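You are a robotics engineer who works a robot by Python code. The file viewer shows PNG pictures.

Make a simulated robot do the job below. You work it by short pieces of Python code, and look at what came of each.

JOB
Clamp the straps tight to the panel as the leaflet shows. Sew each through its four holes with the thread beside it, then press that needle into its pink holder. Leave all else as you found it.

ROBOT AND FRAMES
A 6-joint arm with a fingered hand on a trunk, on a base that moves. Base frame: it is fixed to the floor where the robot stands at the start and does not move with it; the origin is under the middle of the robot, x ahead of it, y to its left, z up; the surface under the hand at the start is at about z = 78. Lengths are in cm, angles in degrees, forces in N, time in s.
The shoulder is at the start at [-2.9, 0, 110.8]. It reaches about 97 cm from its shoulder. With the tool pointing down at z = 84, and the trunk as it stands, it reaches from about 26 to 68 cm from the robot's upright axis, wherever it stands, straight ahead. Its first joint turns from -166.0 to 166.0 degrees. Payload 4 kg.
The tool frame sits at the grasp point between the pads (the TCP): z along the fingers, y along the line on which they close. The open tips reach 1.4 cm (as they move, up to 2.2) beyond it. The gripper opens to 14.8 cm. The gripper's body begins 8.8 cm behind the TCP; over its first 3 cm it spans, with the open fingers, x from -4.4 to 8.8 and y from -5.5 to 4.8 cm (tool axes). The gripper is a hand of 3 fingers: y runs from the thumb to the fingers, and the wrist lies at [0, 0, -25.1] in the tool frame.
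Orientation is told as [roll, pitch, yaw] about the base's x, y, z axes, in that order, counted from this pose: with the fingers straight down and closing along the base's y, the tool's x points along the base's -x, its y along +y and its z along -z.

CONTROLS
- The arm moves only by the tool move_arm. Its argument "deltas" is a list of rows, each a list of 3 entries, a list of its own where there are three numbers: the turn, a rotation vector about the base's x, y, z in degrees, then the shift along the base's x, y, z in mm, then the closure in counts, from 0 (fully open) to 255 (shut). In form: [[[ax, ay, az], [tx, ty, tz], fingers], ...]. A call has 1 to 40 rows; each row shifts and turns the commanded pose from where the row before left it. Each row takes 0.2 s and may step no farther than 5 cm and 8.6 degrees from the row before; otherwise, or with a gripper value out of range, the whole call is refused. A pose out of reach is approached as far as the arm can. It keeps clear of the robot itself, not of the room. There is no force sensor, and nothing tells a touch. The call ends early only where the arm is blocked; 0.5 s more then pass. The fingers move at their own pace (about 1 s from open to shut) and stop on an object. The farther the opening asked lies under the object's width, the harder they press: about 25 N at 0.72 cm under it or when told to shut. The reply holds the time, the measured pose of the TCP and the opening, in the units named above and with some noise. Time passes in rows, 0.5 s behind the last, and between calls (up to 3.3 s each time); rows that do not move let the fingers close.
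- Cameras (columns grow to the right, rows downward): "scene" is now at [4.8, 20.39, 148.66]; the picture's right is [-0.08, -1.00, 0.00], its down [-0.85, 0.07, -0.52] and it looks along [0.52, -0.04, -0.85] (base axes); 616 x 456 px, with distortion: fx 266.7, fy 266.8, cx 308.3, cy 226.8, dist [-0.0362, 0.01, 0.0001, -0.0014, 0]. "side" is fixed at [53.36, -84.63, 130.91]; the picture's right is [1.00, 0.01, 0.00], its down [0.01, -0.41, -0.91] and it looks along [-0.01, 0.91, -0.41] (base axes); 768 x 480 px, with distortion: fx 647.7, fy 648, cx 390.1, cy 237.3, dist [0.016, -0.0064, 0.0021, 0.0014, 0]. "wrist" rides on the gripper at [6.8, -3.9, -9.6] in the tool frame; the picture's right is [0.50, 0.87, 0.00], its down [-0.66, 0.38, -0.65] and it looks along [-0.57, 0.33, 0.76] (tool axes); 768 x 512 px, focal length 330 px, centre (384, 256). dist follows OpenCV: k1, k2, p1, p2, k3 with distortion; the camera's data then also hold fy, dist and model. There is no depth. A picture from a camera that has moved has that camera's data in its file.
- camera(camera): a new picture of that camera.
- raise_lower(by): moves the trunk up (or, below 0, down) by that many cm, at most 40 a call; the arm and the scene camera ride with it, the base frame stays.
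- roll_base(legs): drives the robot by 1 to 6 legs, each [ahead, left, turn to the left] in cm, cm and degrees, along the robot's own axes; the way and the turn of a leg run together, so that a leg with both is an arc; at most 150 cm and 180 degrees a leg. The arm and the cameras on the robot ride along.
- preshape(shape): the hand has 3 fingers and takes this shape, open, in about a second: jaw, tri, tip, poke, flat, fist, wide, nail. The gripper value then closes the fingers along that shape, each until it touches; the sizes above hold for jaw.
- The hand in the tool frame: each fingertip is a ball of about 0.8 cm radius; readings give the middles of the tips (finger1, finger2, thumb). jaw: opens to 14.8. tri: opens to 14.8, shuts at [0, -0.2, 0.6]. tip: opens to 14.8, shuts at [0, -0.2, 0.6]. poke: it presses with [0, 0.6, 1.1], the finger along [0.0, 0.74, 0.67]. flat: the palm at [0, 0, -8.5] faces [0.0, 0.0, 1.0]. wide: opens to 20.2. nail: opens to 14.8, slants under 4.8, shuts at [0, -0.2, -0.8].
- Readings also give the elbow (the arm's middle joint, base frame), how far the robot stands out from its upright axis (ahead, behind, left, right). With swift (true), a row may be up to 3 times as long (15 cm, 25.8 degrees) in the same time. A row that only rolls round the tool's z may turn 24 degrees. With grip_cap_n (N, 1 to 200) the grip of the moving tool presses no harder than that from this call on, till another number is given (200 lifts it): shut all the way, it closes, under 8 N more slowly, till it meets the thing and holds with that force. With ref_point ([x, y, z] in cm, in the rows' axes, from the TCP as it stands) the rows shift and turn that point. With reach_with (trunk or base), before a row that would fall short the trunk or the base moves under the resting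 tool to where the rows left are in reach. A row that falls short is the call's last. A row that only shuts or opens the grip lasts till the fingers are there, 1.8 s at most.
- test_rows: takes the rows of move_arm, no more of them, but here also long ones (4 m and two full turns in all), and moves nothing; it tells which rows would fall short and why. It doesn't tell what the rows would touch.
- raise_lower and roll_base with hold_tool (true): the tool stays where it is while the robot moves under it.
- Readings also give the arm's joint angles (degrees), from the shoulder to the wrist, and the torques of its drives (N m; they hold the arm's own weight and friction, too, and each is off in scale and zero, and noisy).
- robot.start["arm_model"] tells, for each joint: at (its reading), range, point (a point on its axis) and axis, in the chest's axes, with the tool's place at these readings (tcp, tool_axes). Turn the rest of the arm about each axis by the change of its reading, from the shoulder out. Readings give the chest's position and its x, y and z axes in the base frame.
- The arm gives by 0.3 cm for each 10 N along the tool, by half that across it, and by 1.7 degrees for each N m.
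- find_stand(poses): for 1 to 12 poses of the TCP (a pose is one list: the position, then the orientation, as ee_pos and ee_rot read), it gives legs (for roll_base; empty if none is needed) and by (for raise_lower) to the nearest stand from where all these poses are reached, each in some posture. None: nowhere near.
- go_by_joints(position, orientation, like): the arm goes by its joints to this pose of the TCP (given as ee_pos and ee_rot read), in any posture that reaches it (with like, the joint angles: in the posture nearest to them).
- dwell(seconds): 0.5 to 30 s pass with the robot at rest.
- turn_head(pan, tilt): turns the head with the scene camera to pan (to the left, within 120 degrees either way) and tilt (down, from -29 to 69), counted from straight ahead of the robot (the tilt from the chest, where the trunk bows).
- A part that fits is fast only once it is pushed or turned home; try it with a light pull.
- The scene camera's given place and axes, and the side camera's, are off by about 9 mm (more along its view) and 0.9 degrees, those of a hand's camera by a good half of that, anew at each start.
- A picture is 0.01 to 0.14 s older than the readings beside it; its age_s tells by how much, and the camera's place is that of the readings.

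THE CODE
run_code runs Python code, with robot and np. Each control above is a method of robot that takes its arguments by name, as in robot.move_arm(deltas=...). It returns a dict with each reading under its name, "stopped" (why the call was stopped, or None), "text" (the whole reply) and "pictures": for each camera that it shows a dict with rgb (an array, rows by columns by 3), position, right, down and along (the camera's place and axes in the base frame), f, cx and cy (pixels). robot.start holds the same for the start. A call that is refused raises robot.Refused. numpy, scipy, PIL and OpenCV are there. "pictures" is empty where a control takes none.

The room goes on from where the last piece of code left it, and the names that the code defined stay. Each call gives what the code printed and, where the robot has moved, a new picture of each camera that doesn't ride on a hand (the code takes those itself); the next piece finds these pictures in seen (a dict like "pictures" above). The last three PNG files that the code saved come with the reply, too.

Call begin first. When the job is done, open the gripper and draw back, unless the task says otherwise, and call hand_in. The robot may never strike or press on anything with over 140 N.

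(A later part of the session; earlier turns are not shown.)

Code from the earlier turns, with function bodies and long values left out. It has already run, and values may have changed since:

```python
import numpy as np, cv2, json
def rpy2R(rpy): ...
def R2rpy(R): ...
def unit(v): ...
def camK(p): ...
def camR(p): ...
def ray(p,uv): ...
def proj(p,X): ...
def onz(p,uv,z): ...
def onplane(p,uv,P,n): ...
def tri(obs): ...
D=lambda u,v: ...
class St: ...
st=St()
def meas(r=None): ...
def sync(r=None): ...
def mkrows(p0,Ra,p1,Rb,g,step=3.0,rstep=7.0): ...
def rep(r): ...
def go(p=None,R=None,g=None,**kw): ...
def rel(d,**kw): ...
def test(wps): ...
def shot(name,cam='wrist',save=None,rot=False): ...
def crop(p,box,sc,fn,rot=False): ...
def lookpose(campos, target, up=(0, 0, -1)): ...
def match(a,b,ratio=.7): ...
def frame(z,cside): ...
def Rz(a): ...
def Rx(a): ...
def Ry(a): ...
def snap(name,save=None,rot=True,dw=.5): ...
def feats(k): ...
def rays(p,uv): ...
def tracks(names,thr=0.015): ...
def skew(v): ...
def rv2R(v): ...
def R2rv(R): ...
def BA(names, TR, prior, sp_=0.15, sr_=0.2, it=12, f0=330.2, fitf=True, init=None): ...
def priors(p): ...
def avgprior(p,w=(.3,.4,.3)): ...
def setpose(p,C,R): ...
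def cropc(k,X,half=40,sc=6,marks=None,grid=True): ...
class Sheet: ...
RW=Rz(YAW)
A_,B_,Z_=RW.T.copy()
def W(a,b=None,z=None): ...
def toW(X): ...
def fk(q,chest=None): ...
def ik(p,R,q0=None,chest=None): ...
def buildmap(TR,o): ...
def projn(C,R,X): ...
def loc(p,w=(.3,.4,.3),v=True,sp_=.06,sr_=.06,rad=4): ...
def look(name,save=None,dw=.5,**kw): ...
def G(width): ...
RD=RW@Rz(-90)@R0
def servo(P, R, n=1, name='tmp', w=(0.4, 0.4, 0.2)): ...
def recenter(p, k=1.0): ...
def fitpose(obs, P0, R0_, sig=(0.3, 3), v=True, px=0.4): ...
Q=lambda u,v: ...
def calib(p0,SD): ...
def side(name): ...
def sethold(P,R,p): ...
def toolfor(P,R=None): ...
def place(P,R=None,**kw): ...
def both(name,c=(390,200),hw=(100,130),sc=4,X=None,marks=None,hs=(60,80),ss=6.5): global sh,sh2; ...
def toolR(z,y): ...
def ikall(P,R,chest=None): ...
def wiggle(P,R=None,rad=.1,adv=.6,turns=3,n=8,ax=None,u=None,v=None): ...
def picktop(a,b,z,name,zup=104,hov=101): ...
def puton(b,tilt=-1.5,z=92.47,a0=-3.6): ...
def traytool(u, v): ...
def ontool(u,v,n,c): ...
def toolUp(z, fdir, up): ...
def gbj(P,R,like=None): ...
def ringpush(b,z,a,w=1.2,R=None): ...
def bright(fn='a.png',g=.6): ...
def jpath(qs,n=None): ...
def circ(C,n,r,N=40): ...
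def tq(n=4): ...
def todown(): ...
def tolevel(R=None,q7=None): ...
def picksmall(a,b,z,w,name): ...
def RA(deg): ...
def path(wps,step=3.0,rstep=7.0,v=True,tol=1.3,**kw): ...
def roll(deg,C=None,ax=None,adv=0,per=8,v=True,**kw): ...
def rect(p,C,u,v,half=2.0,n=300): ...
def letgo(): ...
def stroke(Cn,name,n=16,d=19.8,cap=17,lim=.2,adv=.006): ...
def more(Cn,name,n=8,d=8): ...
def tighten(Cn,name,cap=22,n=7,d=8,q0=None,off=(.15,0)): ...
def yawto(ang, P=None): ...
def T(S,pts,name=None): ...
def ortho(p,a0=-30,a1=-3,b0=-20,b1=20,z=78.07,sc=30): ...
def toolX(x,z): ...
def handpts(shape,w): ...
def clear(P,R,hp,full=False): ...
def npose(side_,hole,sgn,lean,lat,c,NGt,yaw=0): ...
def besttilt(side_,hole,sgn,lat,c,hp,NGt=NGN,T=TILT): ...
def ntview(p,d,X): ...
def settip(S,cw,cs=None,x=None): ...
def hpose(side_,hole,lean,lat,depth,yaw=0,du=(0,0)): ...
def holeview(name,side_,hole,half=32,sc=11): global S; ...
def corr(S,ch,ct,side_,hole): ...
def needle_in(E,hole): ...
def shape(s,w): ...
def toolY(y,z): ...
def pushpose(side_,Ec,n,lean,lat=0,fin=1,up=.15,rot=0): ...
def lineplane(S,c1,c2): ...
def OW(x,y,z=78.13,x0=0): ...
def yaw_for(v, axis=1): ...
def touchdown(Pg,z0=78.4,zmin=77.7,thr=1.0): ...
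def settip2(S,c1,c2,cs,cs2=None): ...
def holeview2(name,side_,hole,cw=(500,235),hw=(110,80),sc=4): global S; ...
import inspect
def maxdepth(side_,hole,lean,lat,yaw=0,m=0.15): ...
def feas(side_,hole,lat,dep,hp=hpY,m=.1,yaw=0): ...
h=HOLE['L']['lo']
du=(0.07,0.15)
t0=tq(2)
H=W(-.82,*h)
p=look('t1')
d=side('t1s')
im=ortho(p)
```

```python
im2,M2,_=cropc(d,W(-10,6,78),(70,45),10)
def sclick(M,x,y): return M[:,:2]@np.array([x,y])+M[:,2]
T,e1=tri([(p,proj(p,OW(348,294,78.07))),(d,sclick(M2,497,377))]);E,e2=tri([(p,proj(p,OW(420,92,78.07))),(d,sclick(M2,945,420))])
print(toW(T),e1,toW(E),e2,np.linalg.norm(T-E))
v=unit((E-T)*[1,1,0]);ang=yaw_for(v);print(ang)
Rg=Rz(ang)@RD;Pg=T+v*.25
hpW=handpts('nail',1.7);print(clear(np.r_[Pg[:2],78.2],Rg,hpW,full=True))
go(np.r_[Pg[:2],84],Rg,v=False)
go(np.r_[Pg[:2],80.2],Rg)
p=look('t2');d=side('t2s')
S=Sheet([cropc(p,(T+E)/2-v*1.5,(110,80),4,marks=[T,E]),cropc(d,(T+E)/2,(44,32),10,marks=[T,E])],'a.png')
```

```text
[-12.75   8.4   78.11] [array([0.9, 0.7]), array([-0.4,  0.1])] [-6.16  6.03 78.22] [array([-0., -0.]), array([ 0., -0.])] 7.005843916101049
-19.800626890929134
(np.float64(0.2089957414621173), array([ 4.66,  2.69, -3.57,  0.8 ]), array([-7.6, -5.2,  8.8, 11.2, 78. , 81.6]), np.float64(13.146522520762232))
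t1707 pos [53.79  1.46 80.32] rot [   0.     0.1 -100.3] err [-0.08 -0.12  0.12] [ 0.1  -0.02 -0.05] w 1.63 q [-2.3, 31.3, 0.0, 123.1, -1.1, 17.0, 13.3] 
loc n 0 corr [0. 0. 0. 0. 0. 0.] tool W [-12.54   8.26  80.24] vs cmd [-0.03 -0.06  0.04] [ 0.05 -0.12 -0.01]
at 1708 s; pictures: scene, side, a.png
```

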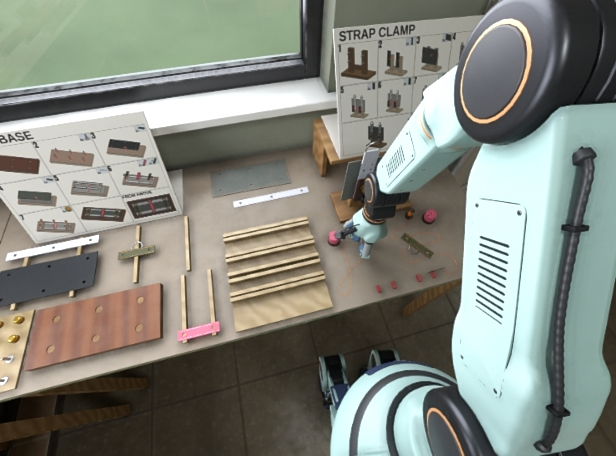

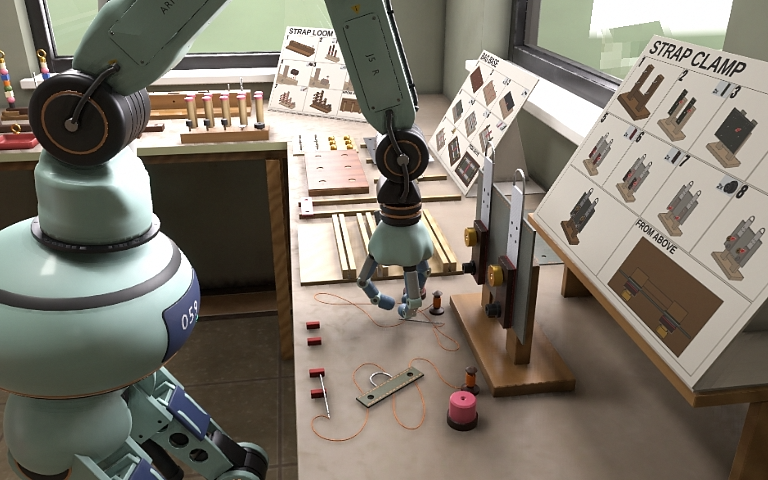

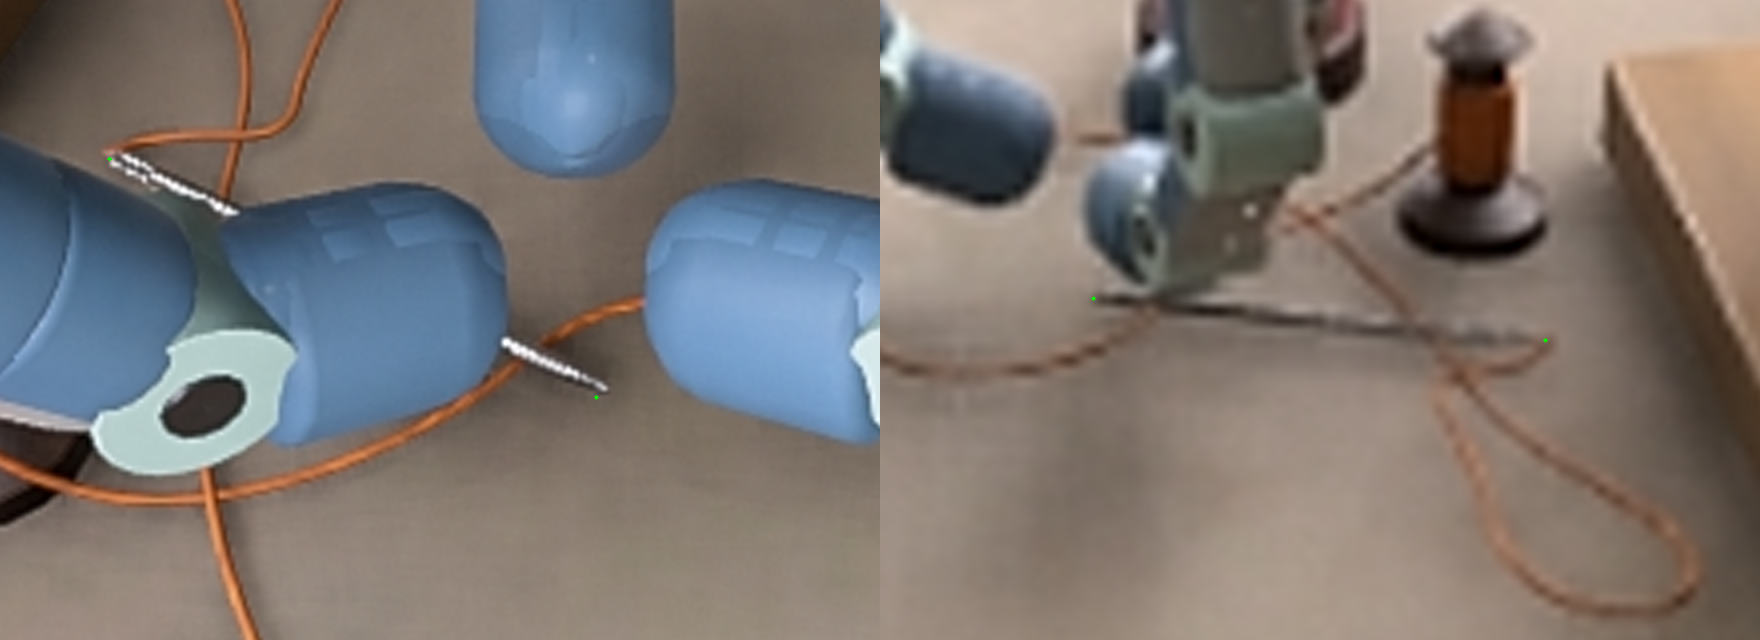

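```python
T,e1=tri([S(607,390),S(1094,298)]);E,e2=tri([S(108,153),S(1545,340)]);print(toW(T),e1,toW(E),e2,np.linalg.norm(T-E))
v=unit((E-T)*[1,1,0]);Rg=Rz(yaw_for(v))@RD
off=p['TP']-p['cp']
Pg=T+v*.3-off
go(np.r_[Pg[:2],79.2],Rg,v=False)
touchdown(Pg)
def shut(cap=4,steps=(1.2,.8,.45)):
    for w in steps: go(g=G(w),v=False,grip_cap_n=cap)
    go(g=255,v=False,grip_cap_n=cap);print(st.last['grip_width'],st.last['fingertips'])
p=look('t3');
shut()
p2=look('t4')
go(st.p+Z_*2.4,step=.8,v=False)
p3=look('t5');d=side('t5s');print(st.last['fingertips'])
S=Sheet([cropc(p,(430,230),(110,80),4),cropc(p2,(430,230),(110,80),4),cropc(p3,(470,230),(110,80),4),cropc(d,(T+E)/2+Z_,(44,32),10)],'a.png',2)
```

```text
[-12.8    8.31  78.16] [array([1.2, 0.4]), array([-0.3,  0.1])] [-6.15  5.98 78.26] [array([-0.4, -0.2]), array([ 0.1, -0.1])] 7.047317102049244
down at 77.85 77.97 [-0.08  1.98  0.03  1.6   0.08  0.05 -0.07] [[1.4, 0.78, -0.75], [-1.42, 0.79, -0.8], [0.02, -1.53, -0.78]]
loc n 0 corr [0. 0. 0. 0. 0. 0.] tool W [-12.56   8.23  77.96] vs cmd [-0.08 -0.05  0.11] [ 0.01 -0.23  0.08]
0.03 [[0.58, 0.49, -0.54], [-0.63, 0.48, -0.54], [0.05, -0.72, -0.55]]
loc n 0 corr [0. 0. 0. 0. 0. 0.] tool W [-12.6    8.27  78.04] vs cmd [-0.11 -0.    0.19] [-0.05 -0.19  0.08]
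loc n 0 corr [0. 0. 0. 0. 0. 0.] tool W [-12.59   8.32  80.2 ] vs cmd [-0.1   0.05 -0.05] [-0.03 -0.19  0.1 ]
[[0.55, 0.48, -0.68], [-0.7, 0.43, -0.72], [0.03, -0.66, -0.6]]
at 1721 s; pictures: scene, side, a.png
```

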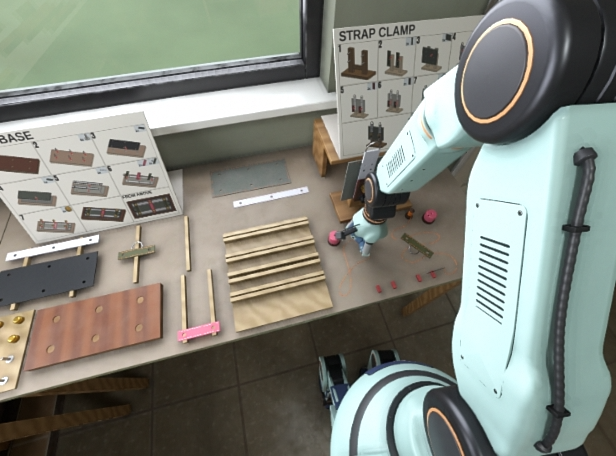

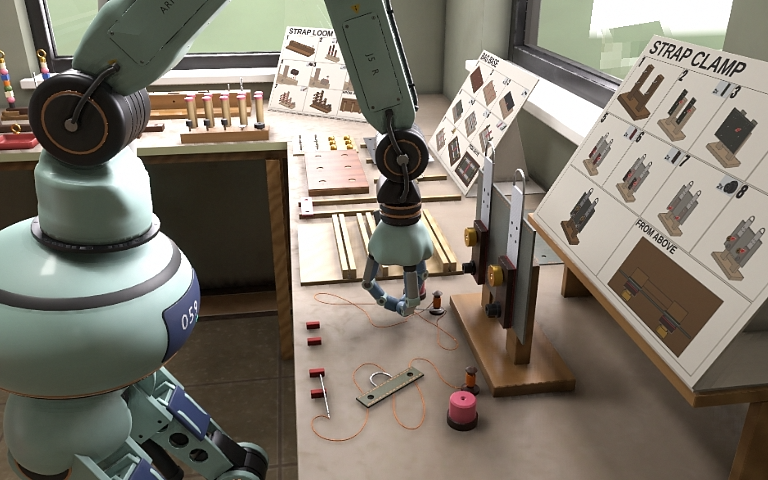

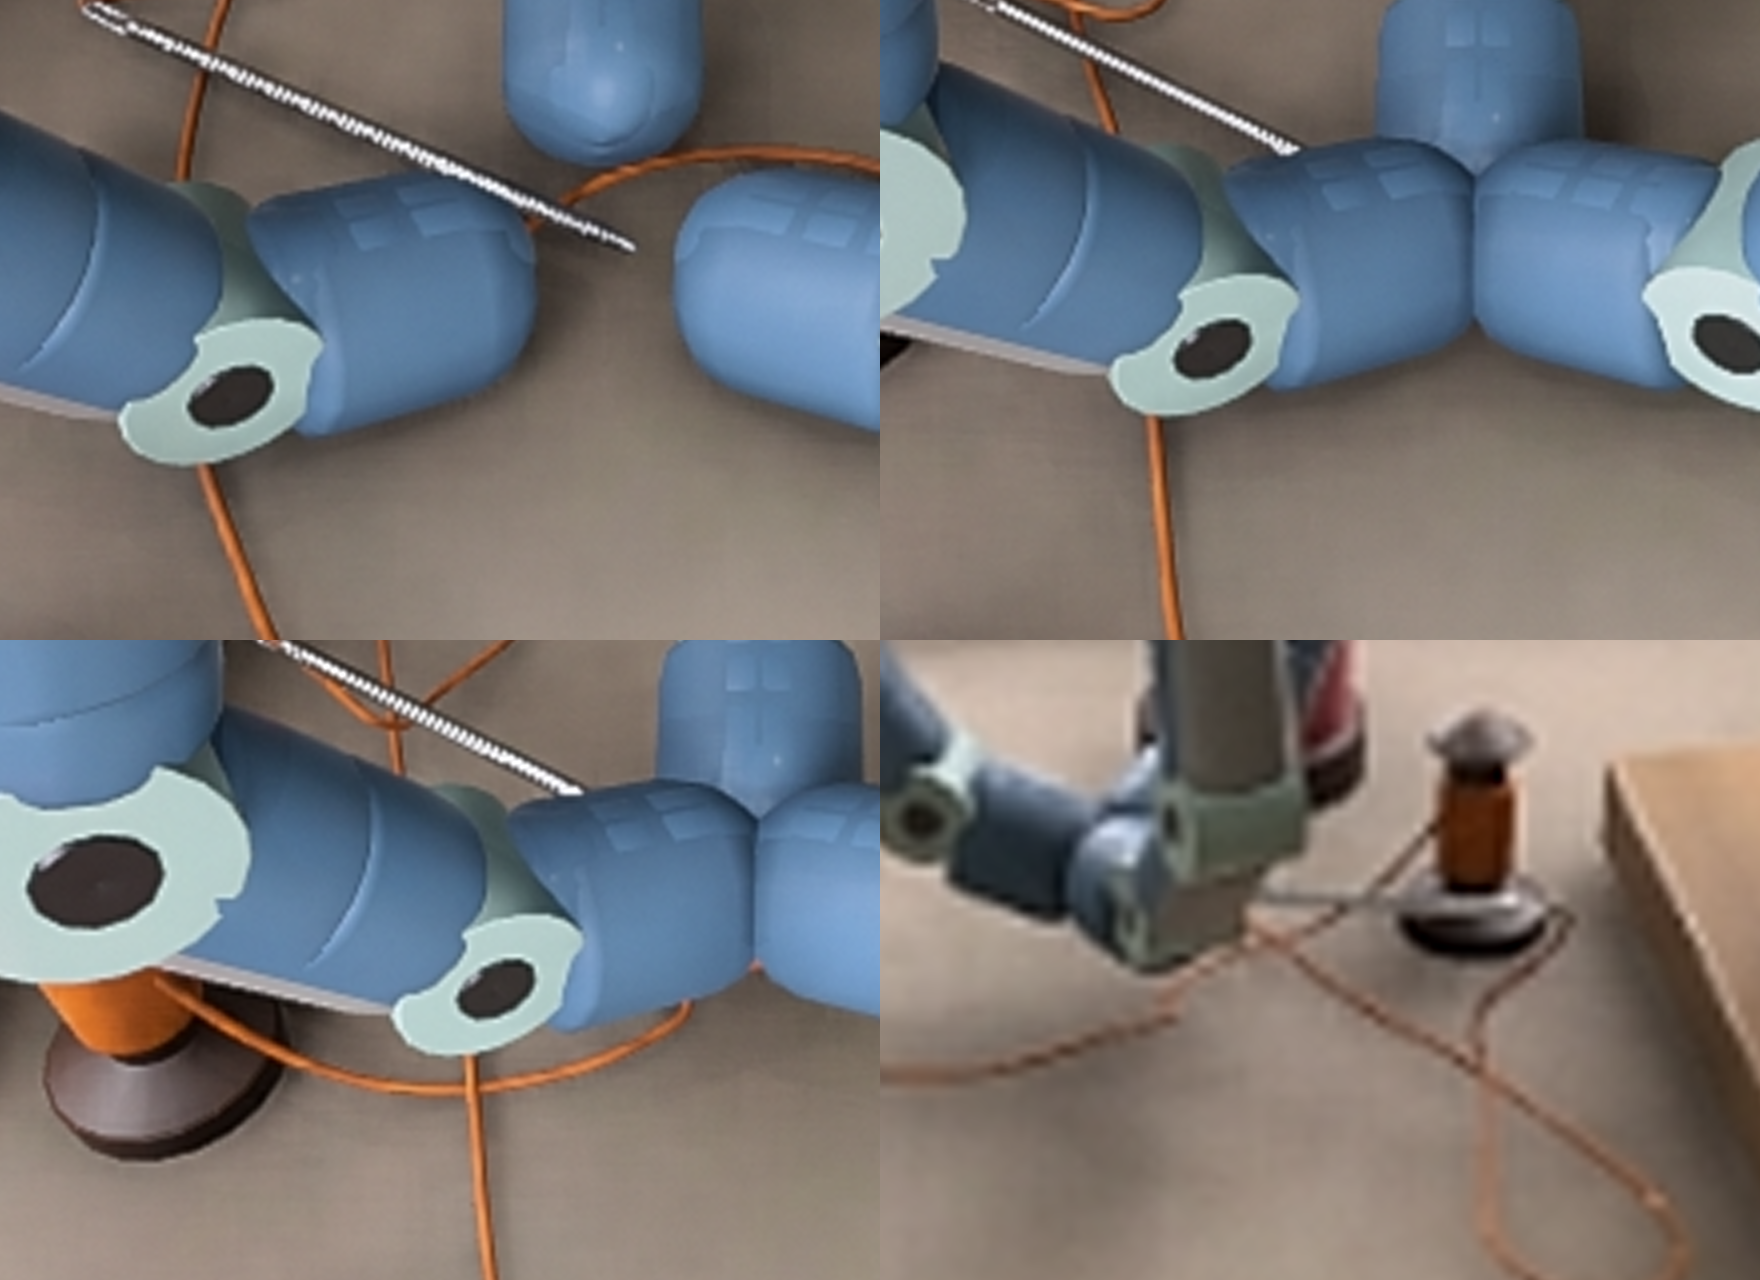

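```python
go(st.p+Z_*4,step=.8,v=False)
go(W(-15,7,90),step=1.5,v=False)
Rl=Rz(-90)@RD
go(W(-14,3,88),Rl,step=1.5,rstep=6,v=False)
go(W(-14,4,82),step=1.5,v=False)
go(W(-14,10,79.5),step=1.,v=False)
p=look('t1');d=side('t1s')
S=Sheet([cropc(p,(470,230),(220,160),2),cropc(d,W(-14,5,79),(88,64),5)],'a.png')
```

```text
loc n 0 corr [0. 0. 0. 0. 0. 0.] tool W [-13.94  10.11  79.32] vs cmd [ 0.06  0.11 -0.18] [-0.1  -0.14  0.08]
at 1731 s; pictures: scene, side, a.png
```

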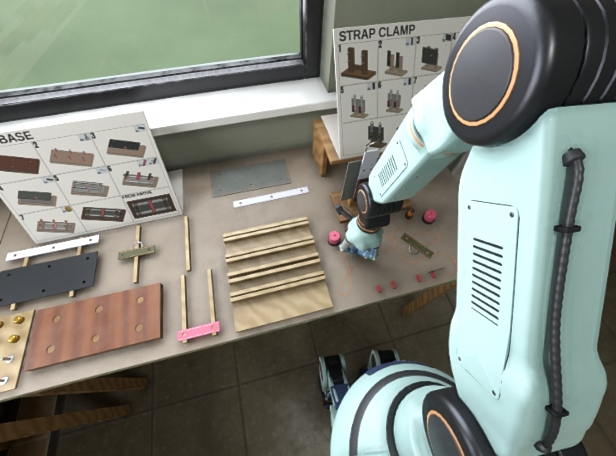

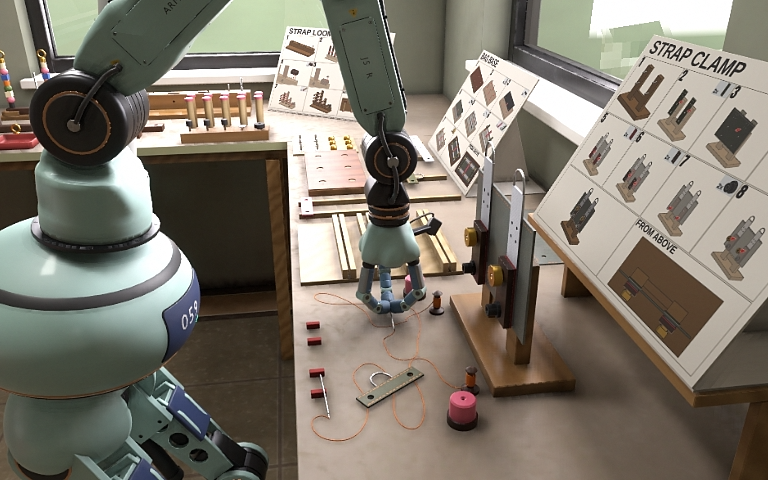

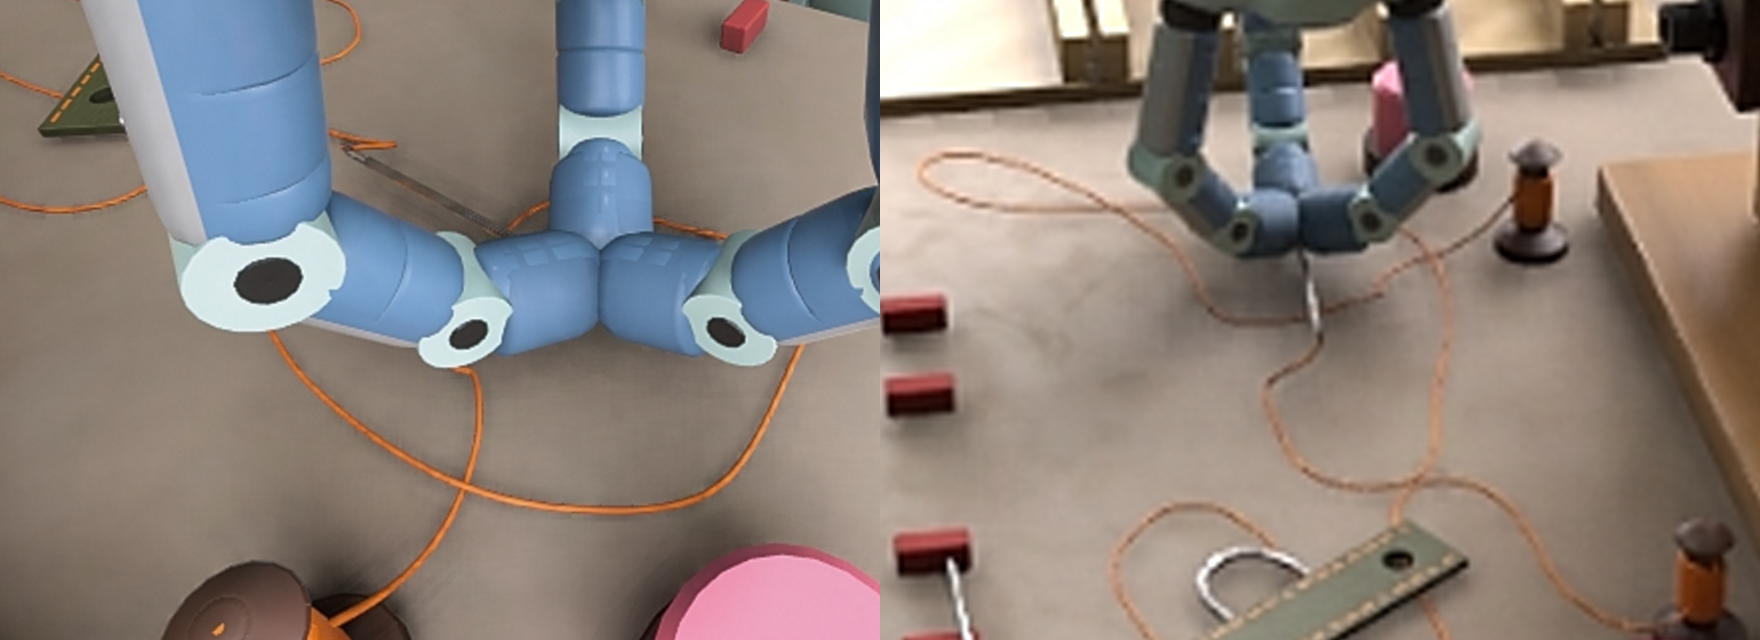

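```python
def laydown(z=78.15):
    P=st.p.copy();P[2]=z;go(P,step=.4,v=False);T=st.p+st.R@[0,-.1,0];E=st.p+st.R@[0,7.,0];T[2]=E[2]=78.15
    go(g=G(.5),v=False);go(g=G(1.7),v=False);go(st.p+Z_*3,step=.8,v=False);return T,E
def over(Gp,Op,name='t2',z=80.2,zs=84):
    """hover with the TCP over the end Gp, +y toward the other end Op"""
    global S,p,d
    v=unit((Op-Gp)*[1,1,0]);Pg=Gp+v*.2
    if np.linalg.norm((st.p-Pg)[:2])>1.5 or np.dot(st.R[:,1],v)<.9:
        go(np.r_[st.p[:2],max(zs,st.p[2])],v=False);yawto(yaw_for(v),np.r_[Pg[:2],zs])
    go(np.r_[Pg[:2],z],Rz(yaw_for(v))@RD,v=False)
    p=look(name);d=side(name+'s')
    S=Sheet([cropc(p,(450,265),(110,80),4,marks=[Gp,Op]),cropc(d,(Gp+Op)/2,(44,32),10,marks=[Gp,Op])],'a.png')
T,E=laydown()
go(W(-14,6,86),v=False)
over(E,T,zs=86)
```

```text
loc n 0 corr [0. 0. 0. 0. 0. 0.] tool W [-13.96   3.24  80.25] vs cmd [0.04 0.04 0.05] [0.12 0.07 0.11]
at 1744 s; pictures: scene, side, a.png
```

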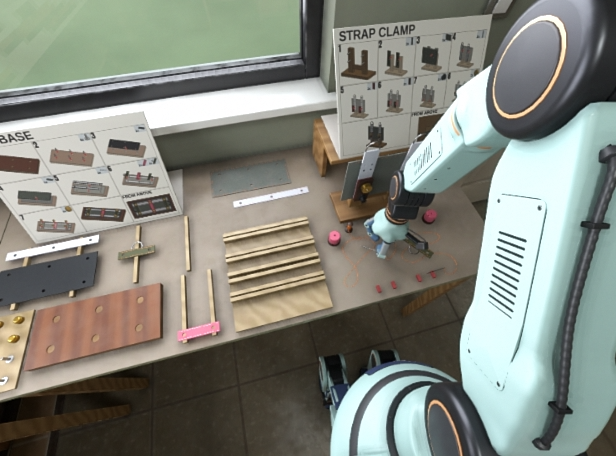

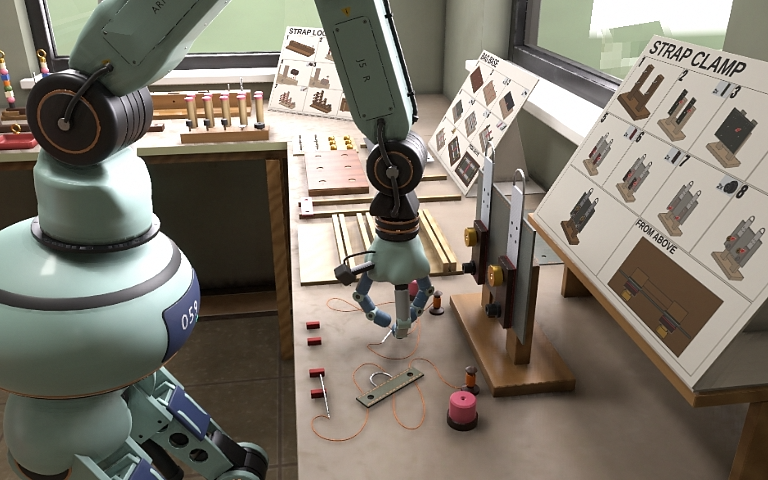

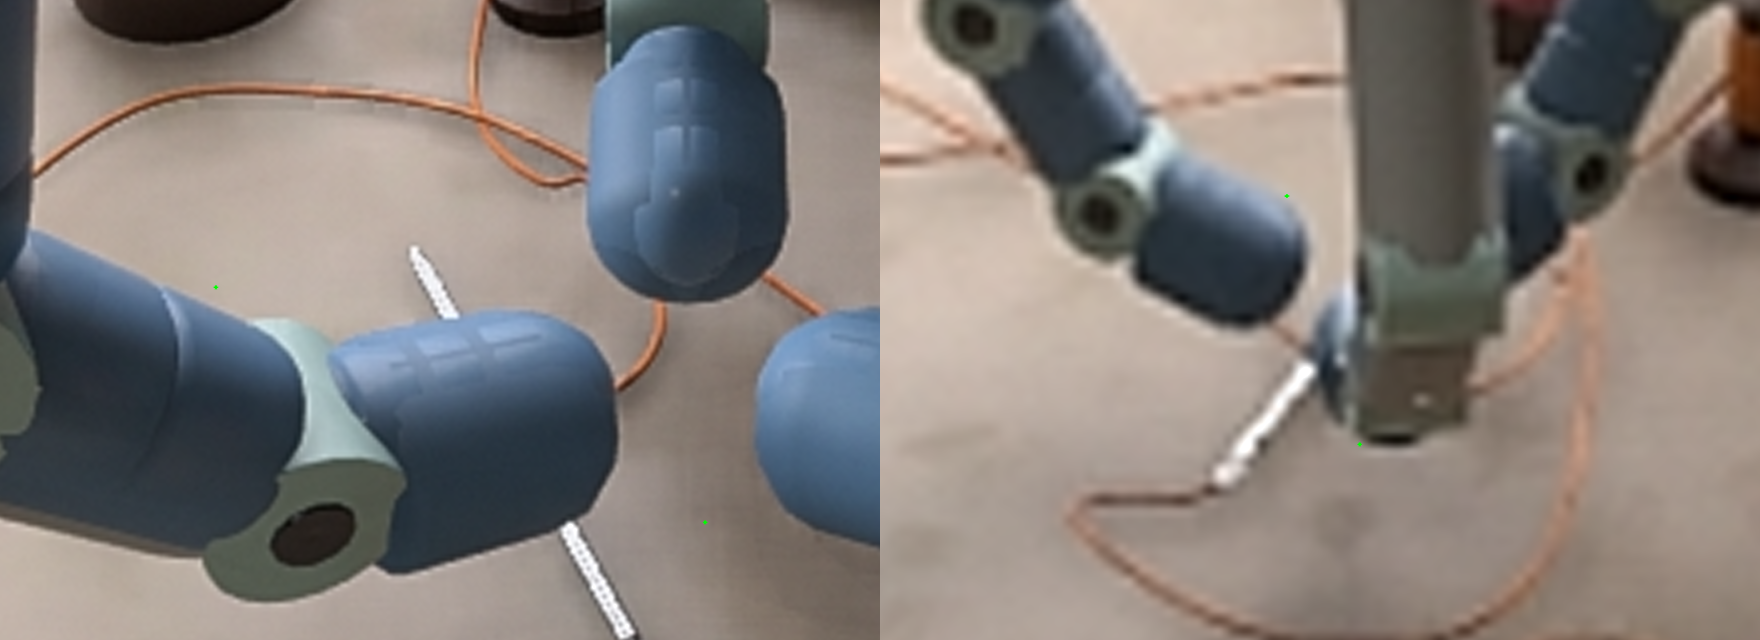

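```python
def wide(name='t2'):
    global S,p,d
    p=look(name);d=side(name+'s');c=st.p+st.R[:,1]*2;c[2]=78.2
    S=Sheet([cropc(p,(440,230),(220,160),2),cropc(d,c,(55,40),8)],'a.png')
wide()
```

```text
loc n 0 corr [0. 0. 0. 0. 0. 0.] tool W [-13.96   3.24  80.25] vs cmd [0.04 0.04 0.05] [0.12 0.07 0.11]
at 1749 s; pictures: scene, side, a.png
```

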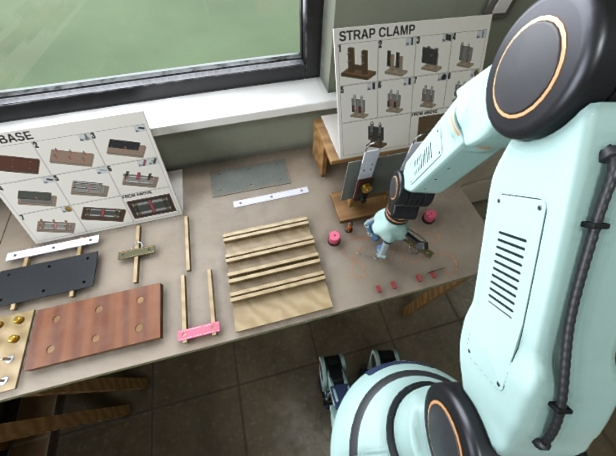

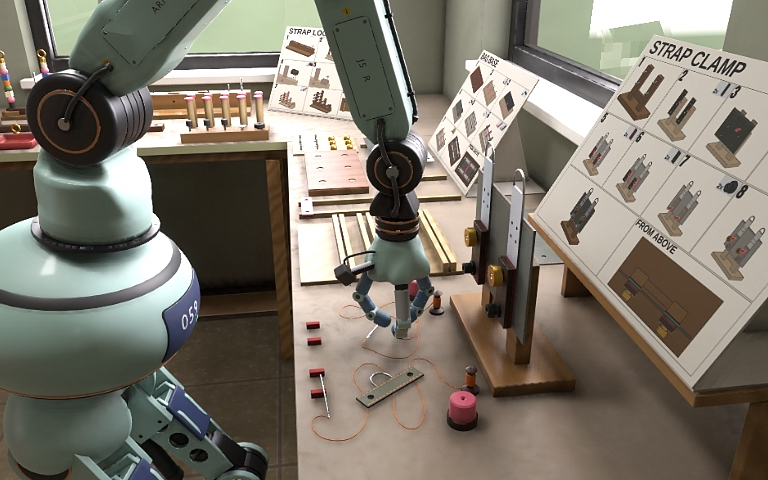

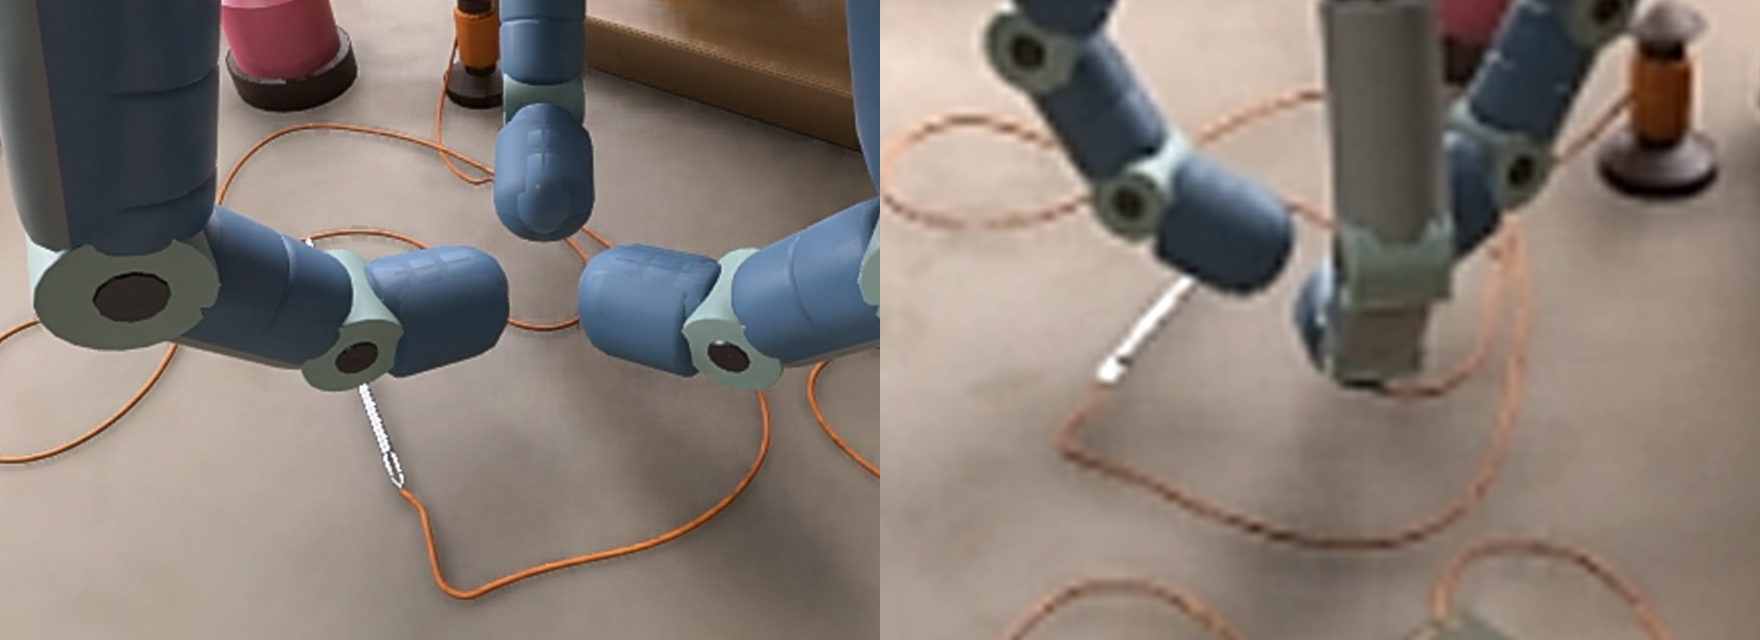

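```python
d1=side('m1');tq(1);d2=side('m2');p=look('t2',dw=.5)
c=W(-19,6,78.2)
S=Sheet([cropc(p,(480,200),(220,160),2),cropc(d1,c,(55,40),8),cropc(d2,c,(55,40),8)],'a.png',2)
```

```text
loc n 0 corr [0. 0. 0. 0. 0. 0.] tool W [-13.96   3.24  80.25] vs cmd [0.04 0.04 0.05] [0.12 0.07 0.11]
at 1754 s; pictures: scene, side, a.png
```

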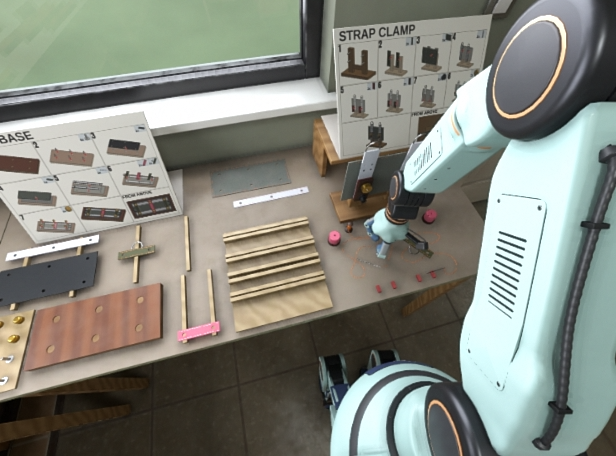

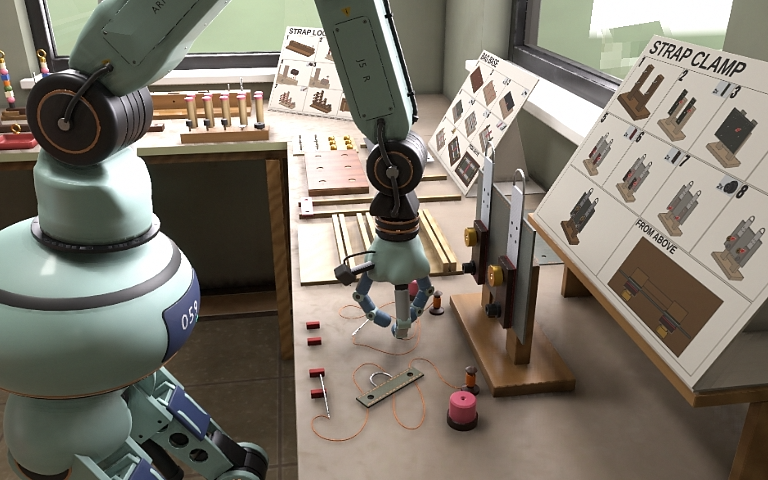

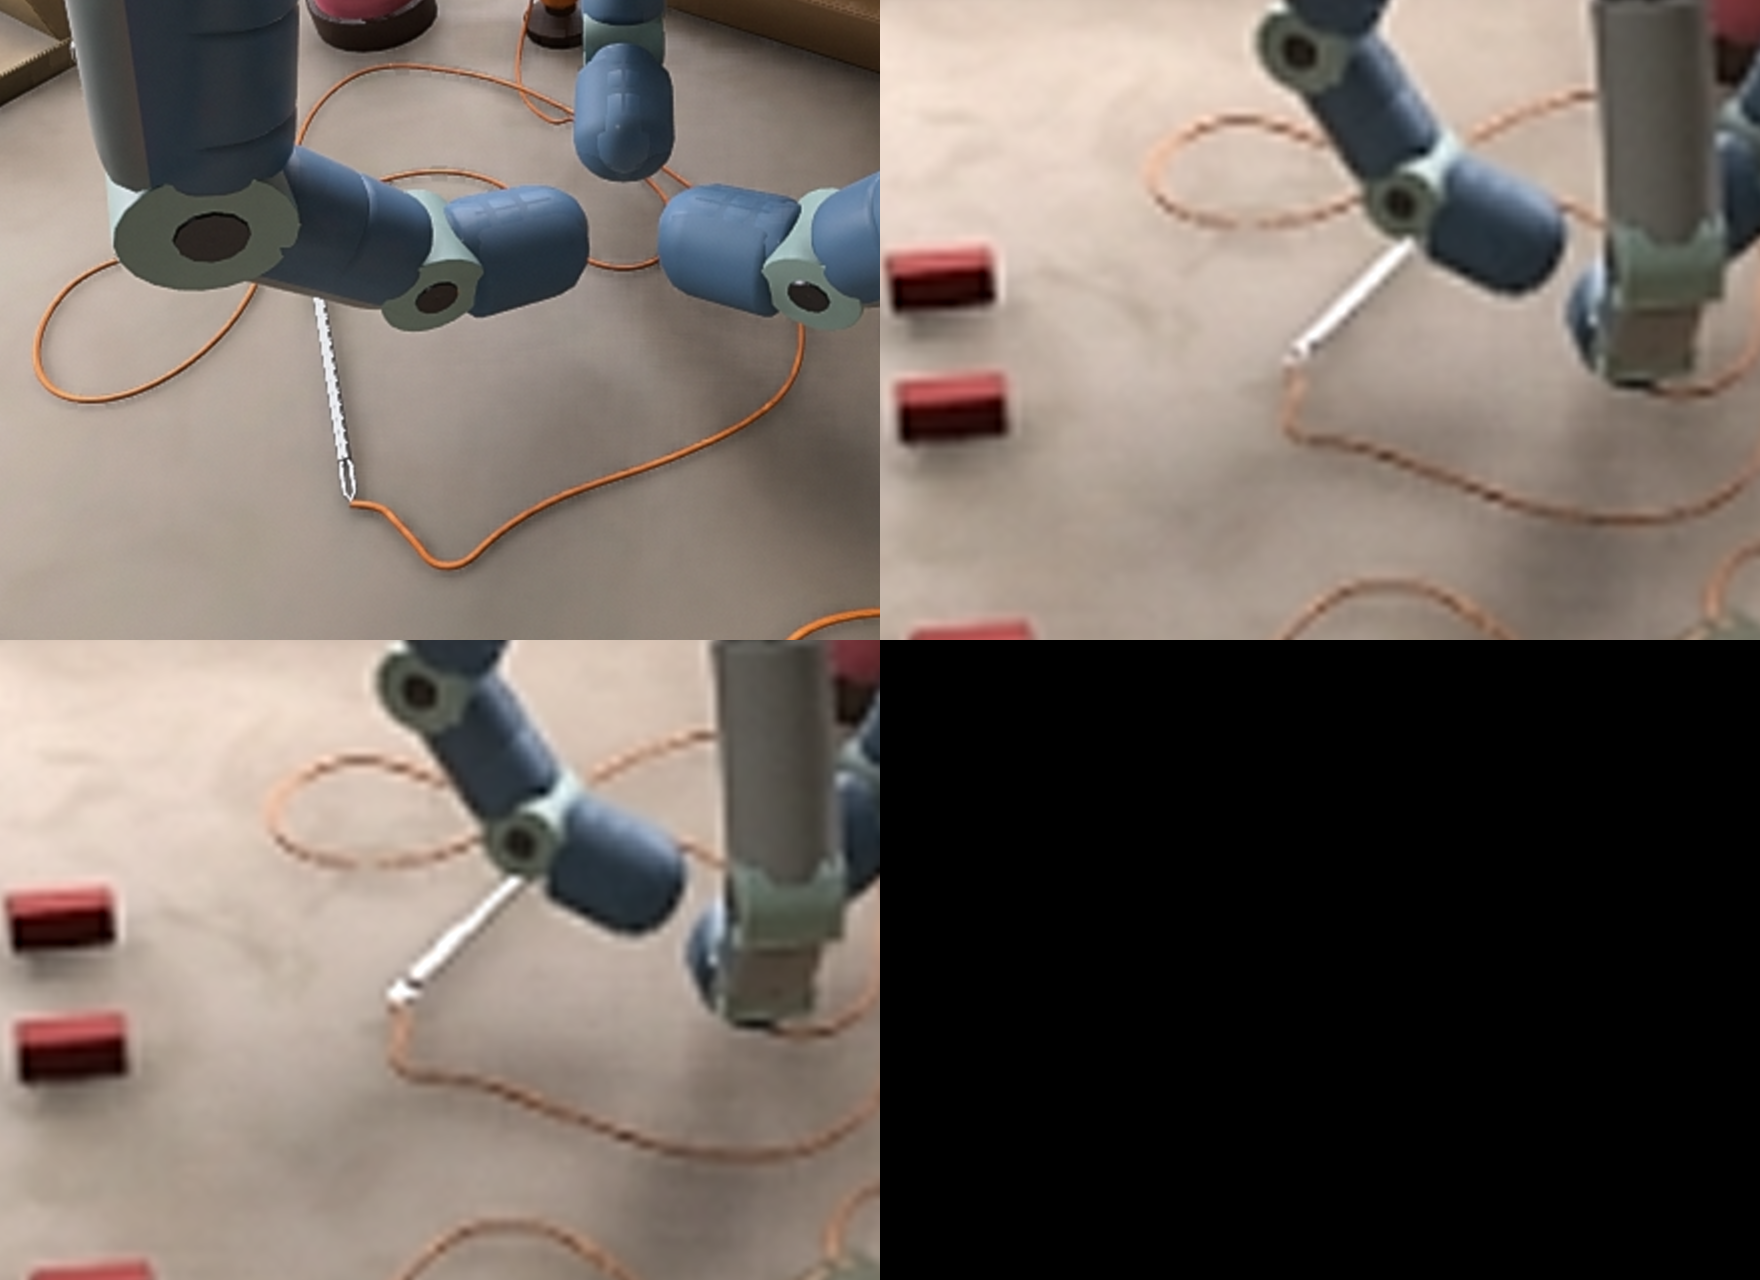

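```python
E=onplane(*S(350,502),W(0,0,78.13),Z_);Q=onplane(*S(319,300),W(0,0,78.13),Z_);v=unit(Q-E);print(toW(E),v@RW)
n=np.cross(Z_,v);n*=np.sign(-n@A_)
Ep=E+n*1.3;v2=Rz(-5)@v
Rg=Rz(yaw_for(v2))@RD;Pg=Ep+v2*.6
go(np.r_[Pg[:2],80.2],Rg,G(4),step=2.5,rstep=8,v=False)
go(np.r_[Pg[:2],78.35],step=1)
wide()
```

```text
[-20.22   5.09  78.13] [0.59 0.81 0.  ]
t1760 pos [46.   -1.69 78.06] rot [ -0.2   0.2 -31.6] err [ 0.03  0.09 -0.29] [-0.07  0.28  0.18] w 3.93 q [2.8, 30.8, 0.0, 136.5, 4.5, 4.6, -65.8] 
loc n 0 corr [0. 0. 0. 0. 0. 0.] tool W [-20.84   6.36  78.17] vs cmd [ 0.03  0.05 -0.18] [0.09 0.12 0.19]
at 1761 s; pictures: scene, side, a.png
```

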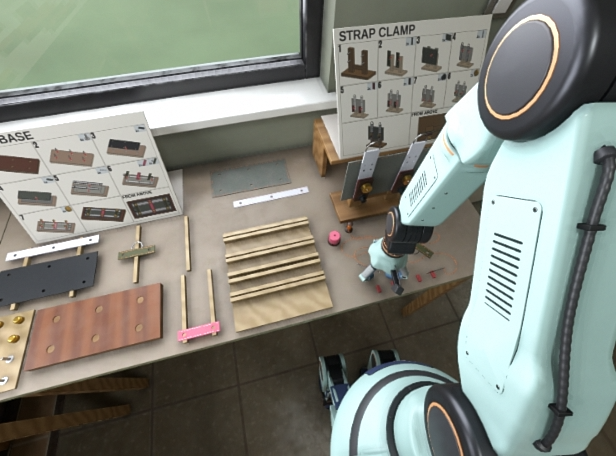

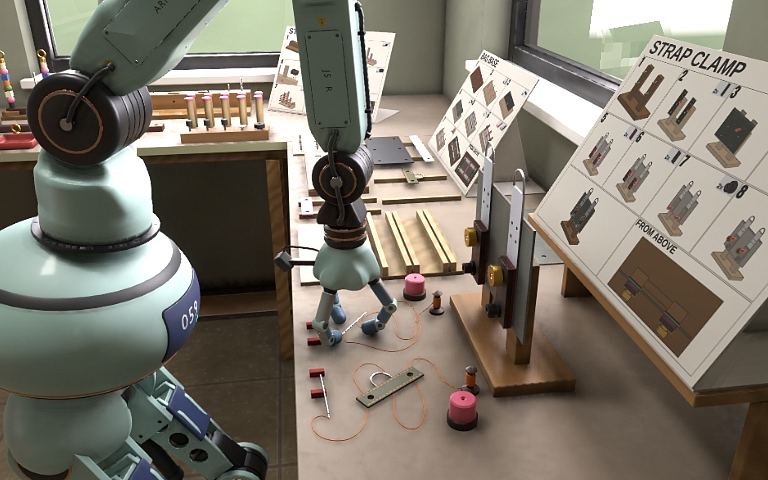

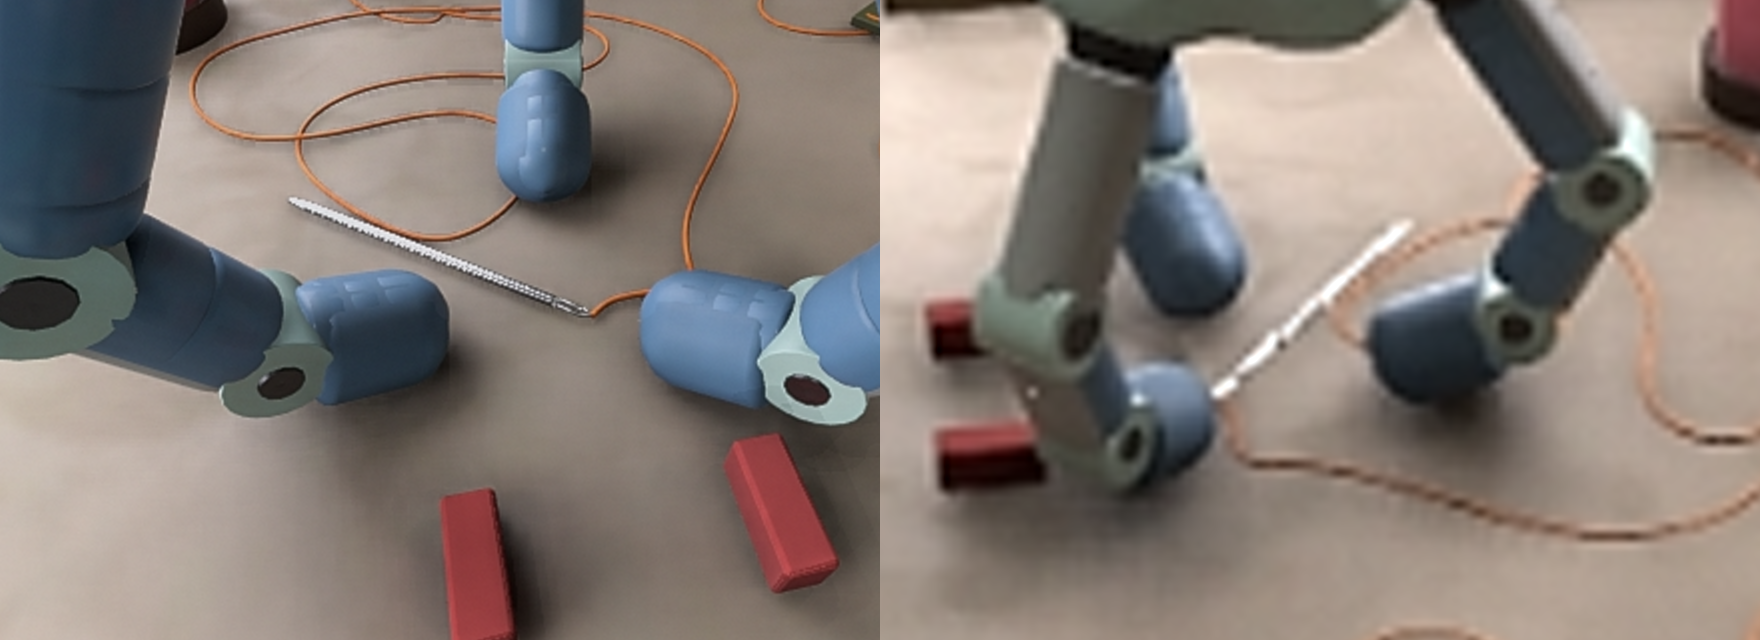

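```python
E=onplane(*S(592,314),W(0,0,78.13),Z_);T=onplane(*S(290,201),W(0,0,78.13),Z_);v=unit(T-E);print(toW(E),toW(T),np.linalg.norm(T-E))
n=np.cross(Z_,v);n*=np.sign(-n@A_)
Rg=Rz(yaw_for(Rz(-2)@v))@RD;Pg=E+n*.5+v*.15
go(np.r_[Pg[:2],78.45],Rg,G(2.4),v=False)
go(np.r_[Pg[:2],77.92],step=.3,v=False)
p=look('t3',dw=.5)
shut(steps=(1.6,1.0,.5))
p2=look('t4')
go(st.p+Z_*2.4,step=.8,v=False)
p3=look('t5');d=side('t5s');print(st.last['fingertips'])
S=Sheet([cropc(p,(430,230),(110,80),4),cropc(p2,(430,230),(110,80),4),cropc(p3,(470,230),(110,80),4),cropc(d,(T+E)/2+Z_,(44,32),10)],'a.png',2)
```

```text
[-21.7    5.58  78.13] [-17.42  11.31  78.13] 7.153485929964621
loc n 0 corr [0. 0. 0. 0. 0. 0.] tool W [-22.03   6.06  77.98] vs cmd [-0.01  0.06  0.06] [ 0.01  0.2  -0.03]
0.01 [[0.72, 0.47, -0.73], [-0.61, 0.54, -0.46], [-0.04, -0.61, -0.58]]
loc n 0 corr [0. 0. 0. 0. 0. 0.] tool W [-22.04   6.06  78.11] vs cmd [-0.02  0.06  0.19] [ 0.02  0.1  -0.07]
loc n 0 corr [0. 0. 0. 0. 0. 0.] tool W [-21.98   5.97  80.21] vs cmd [ 0.03 -0.03 -0.11] [-0.03  0.19 -0.06]
[[0.69, 0.39, -0.75], [-0.66, 0.42, -0.6], [0.03, -0.7, -0.61]]
at 1774 s; pictures: scene, side, a.png
```

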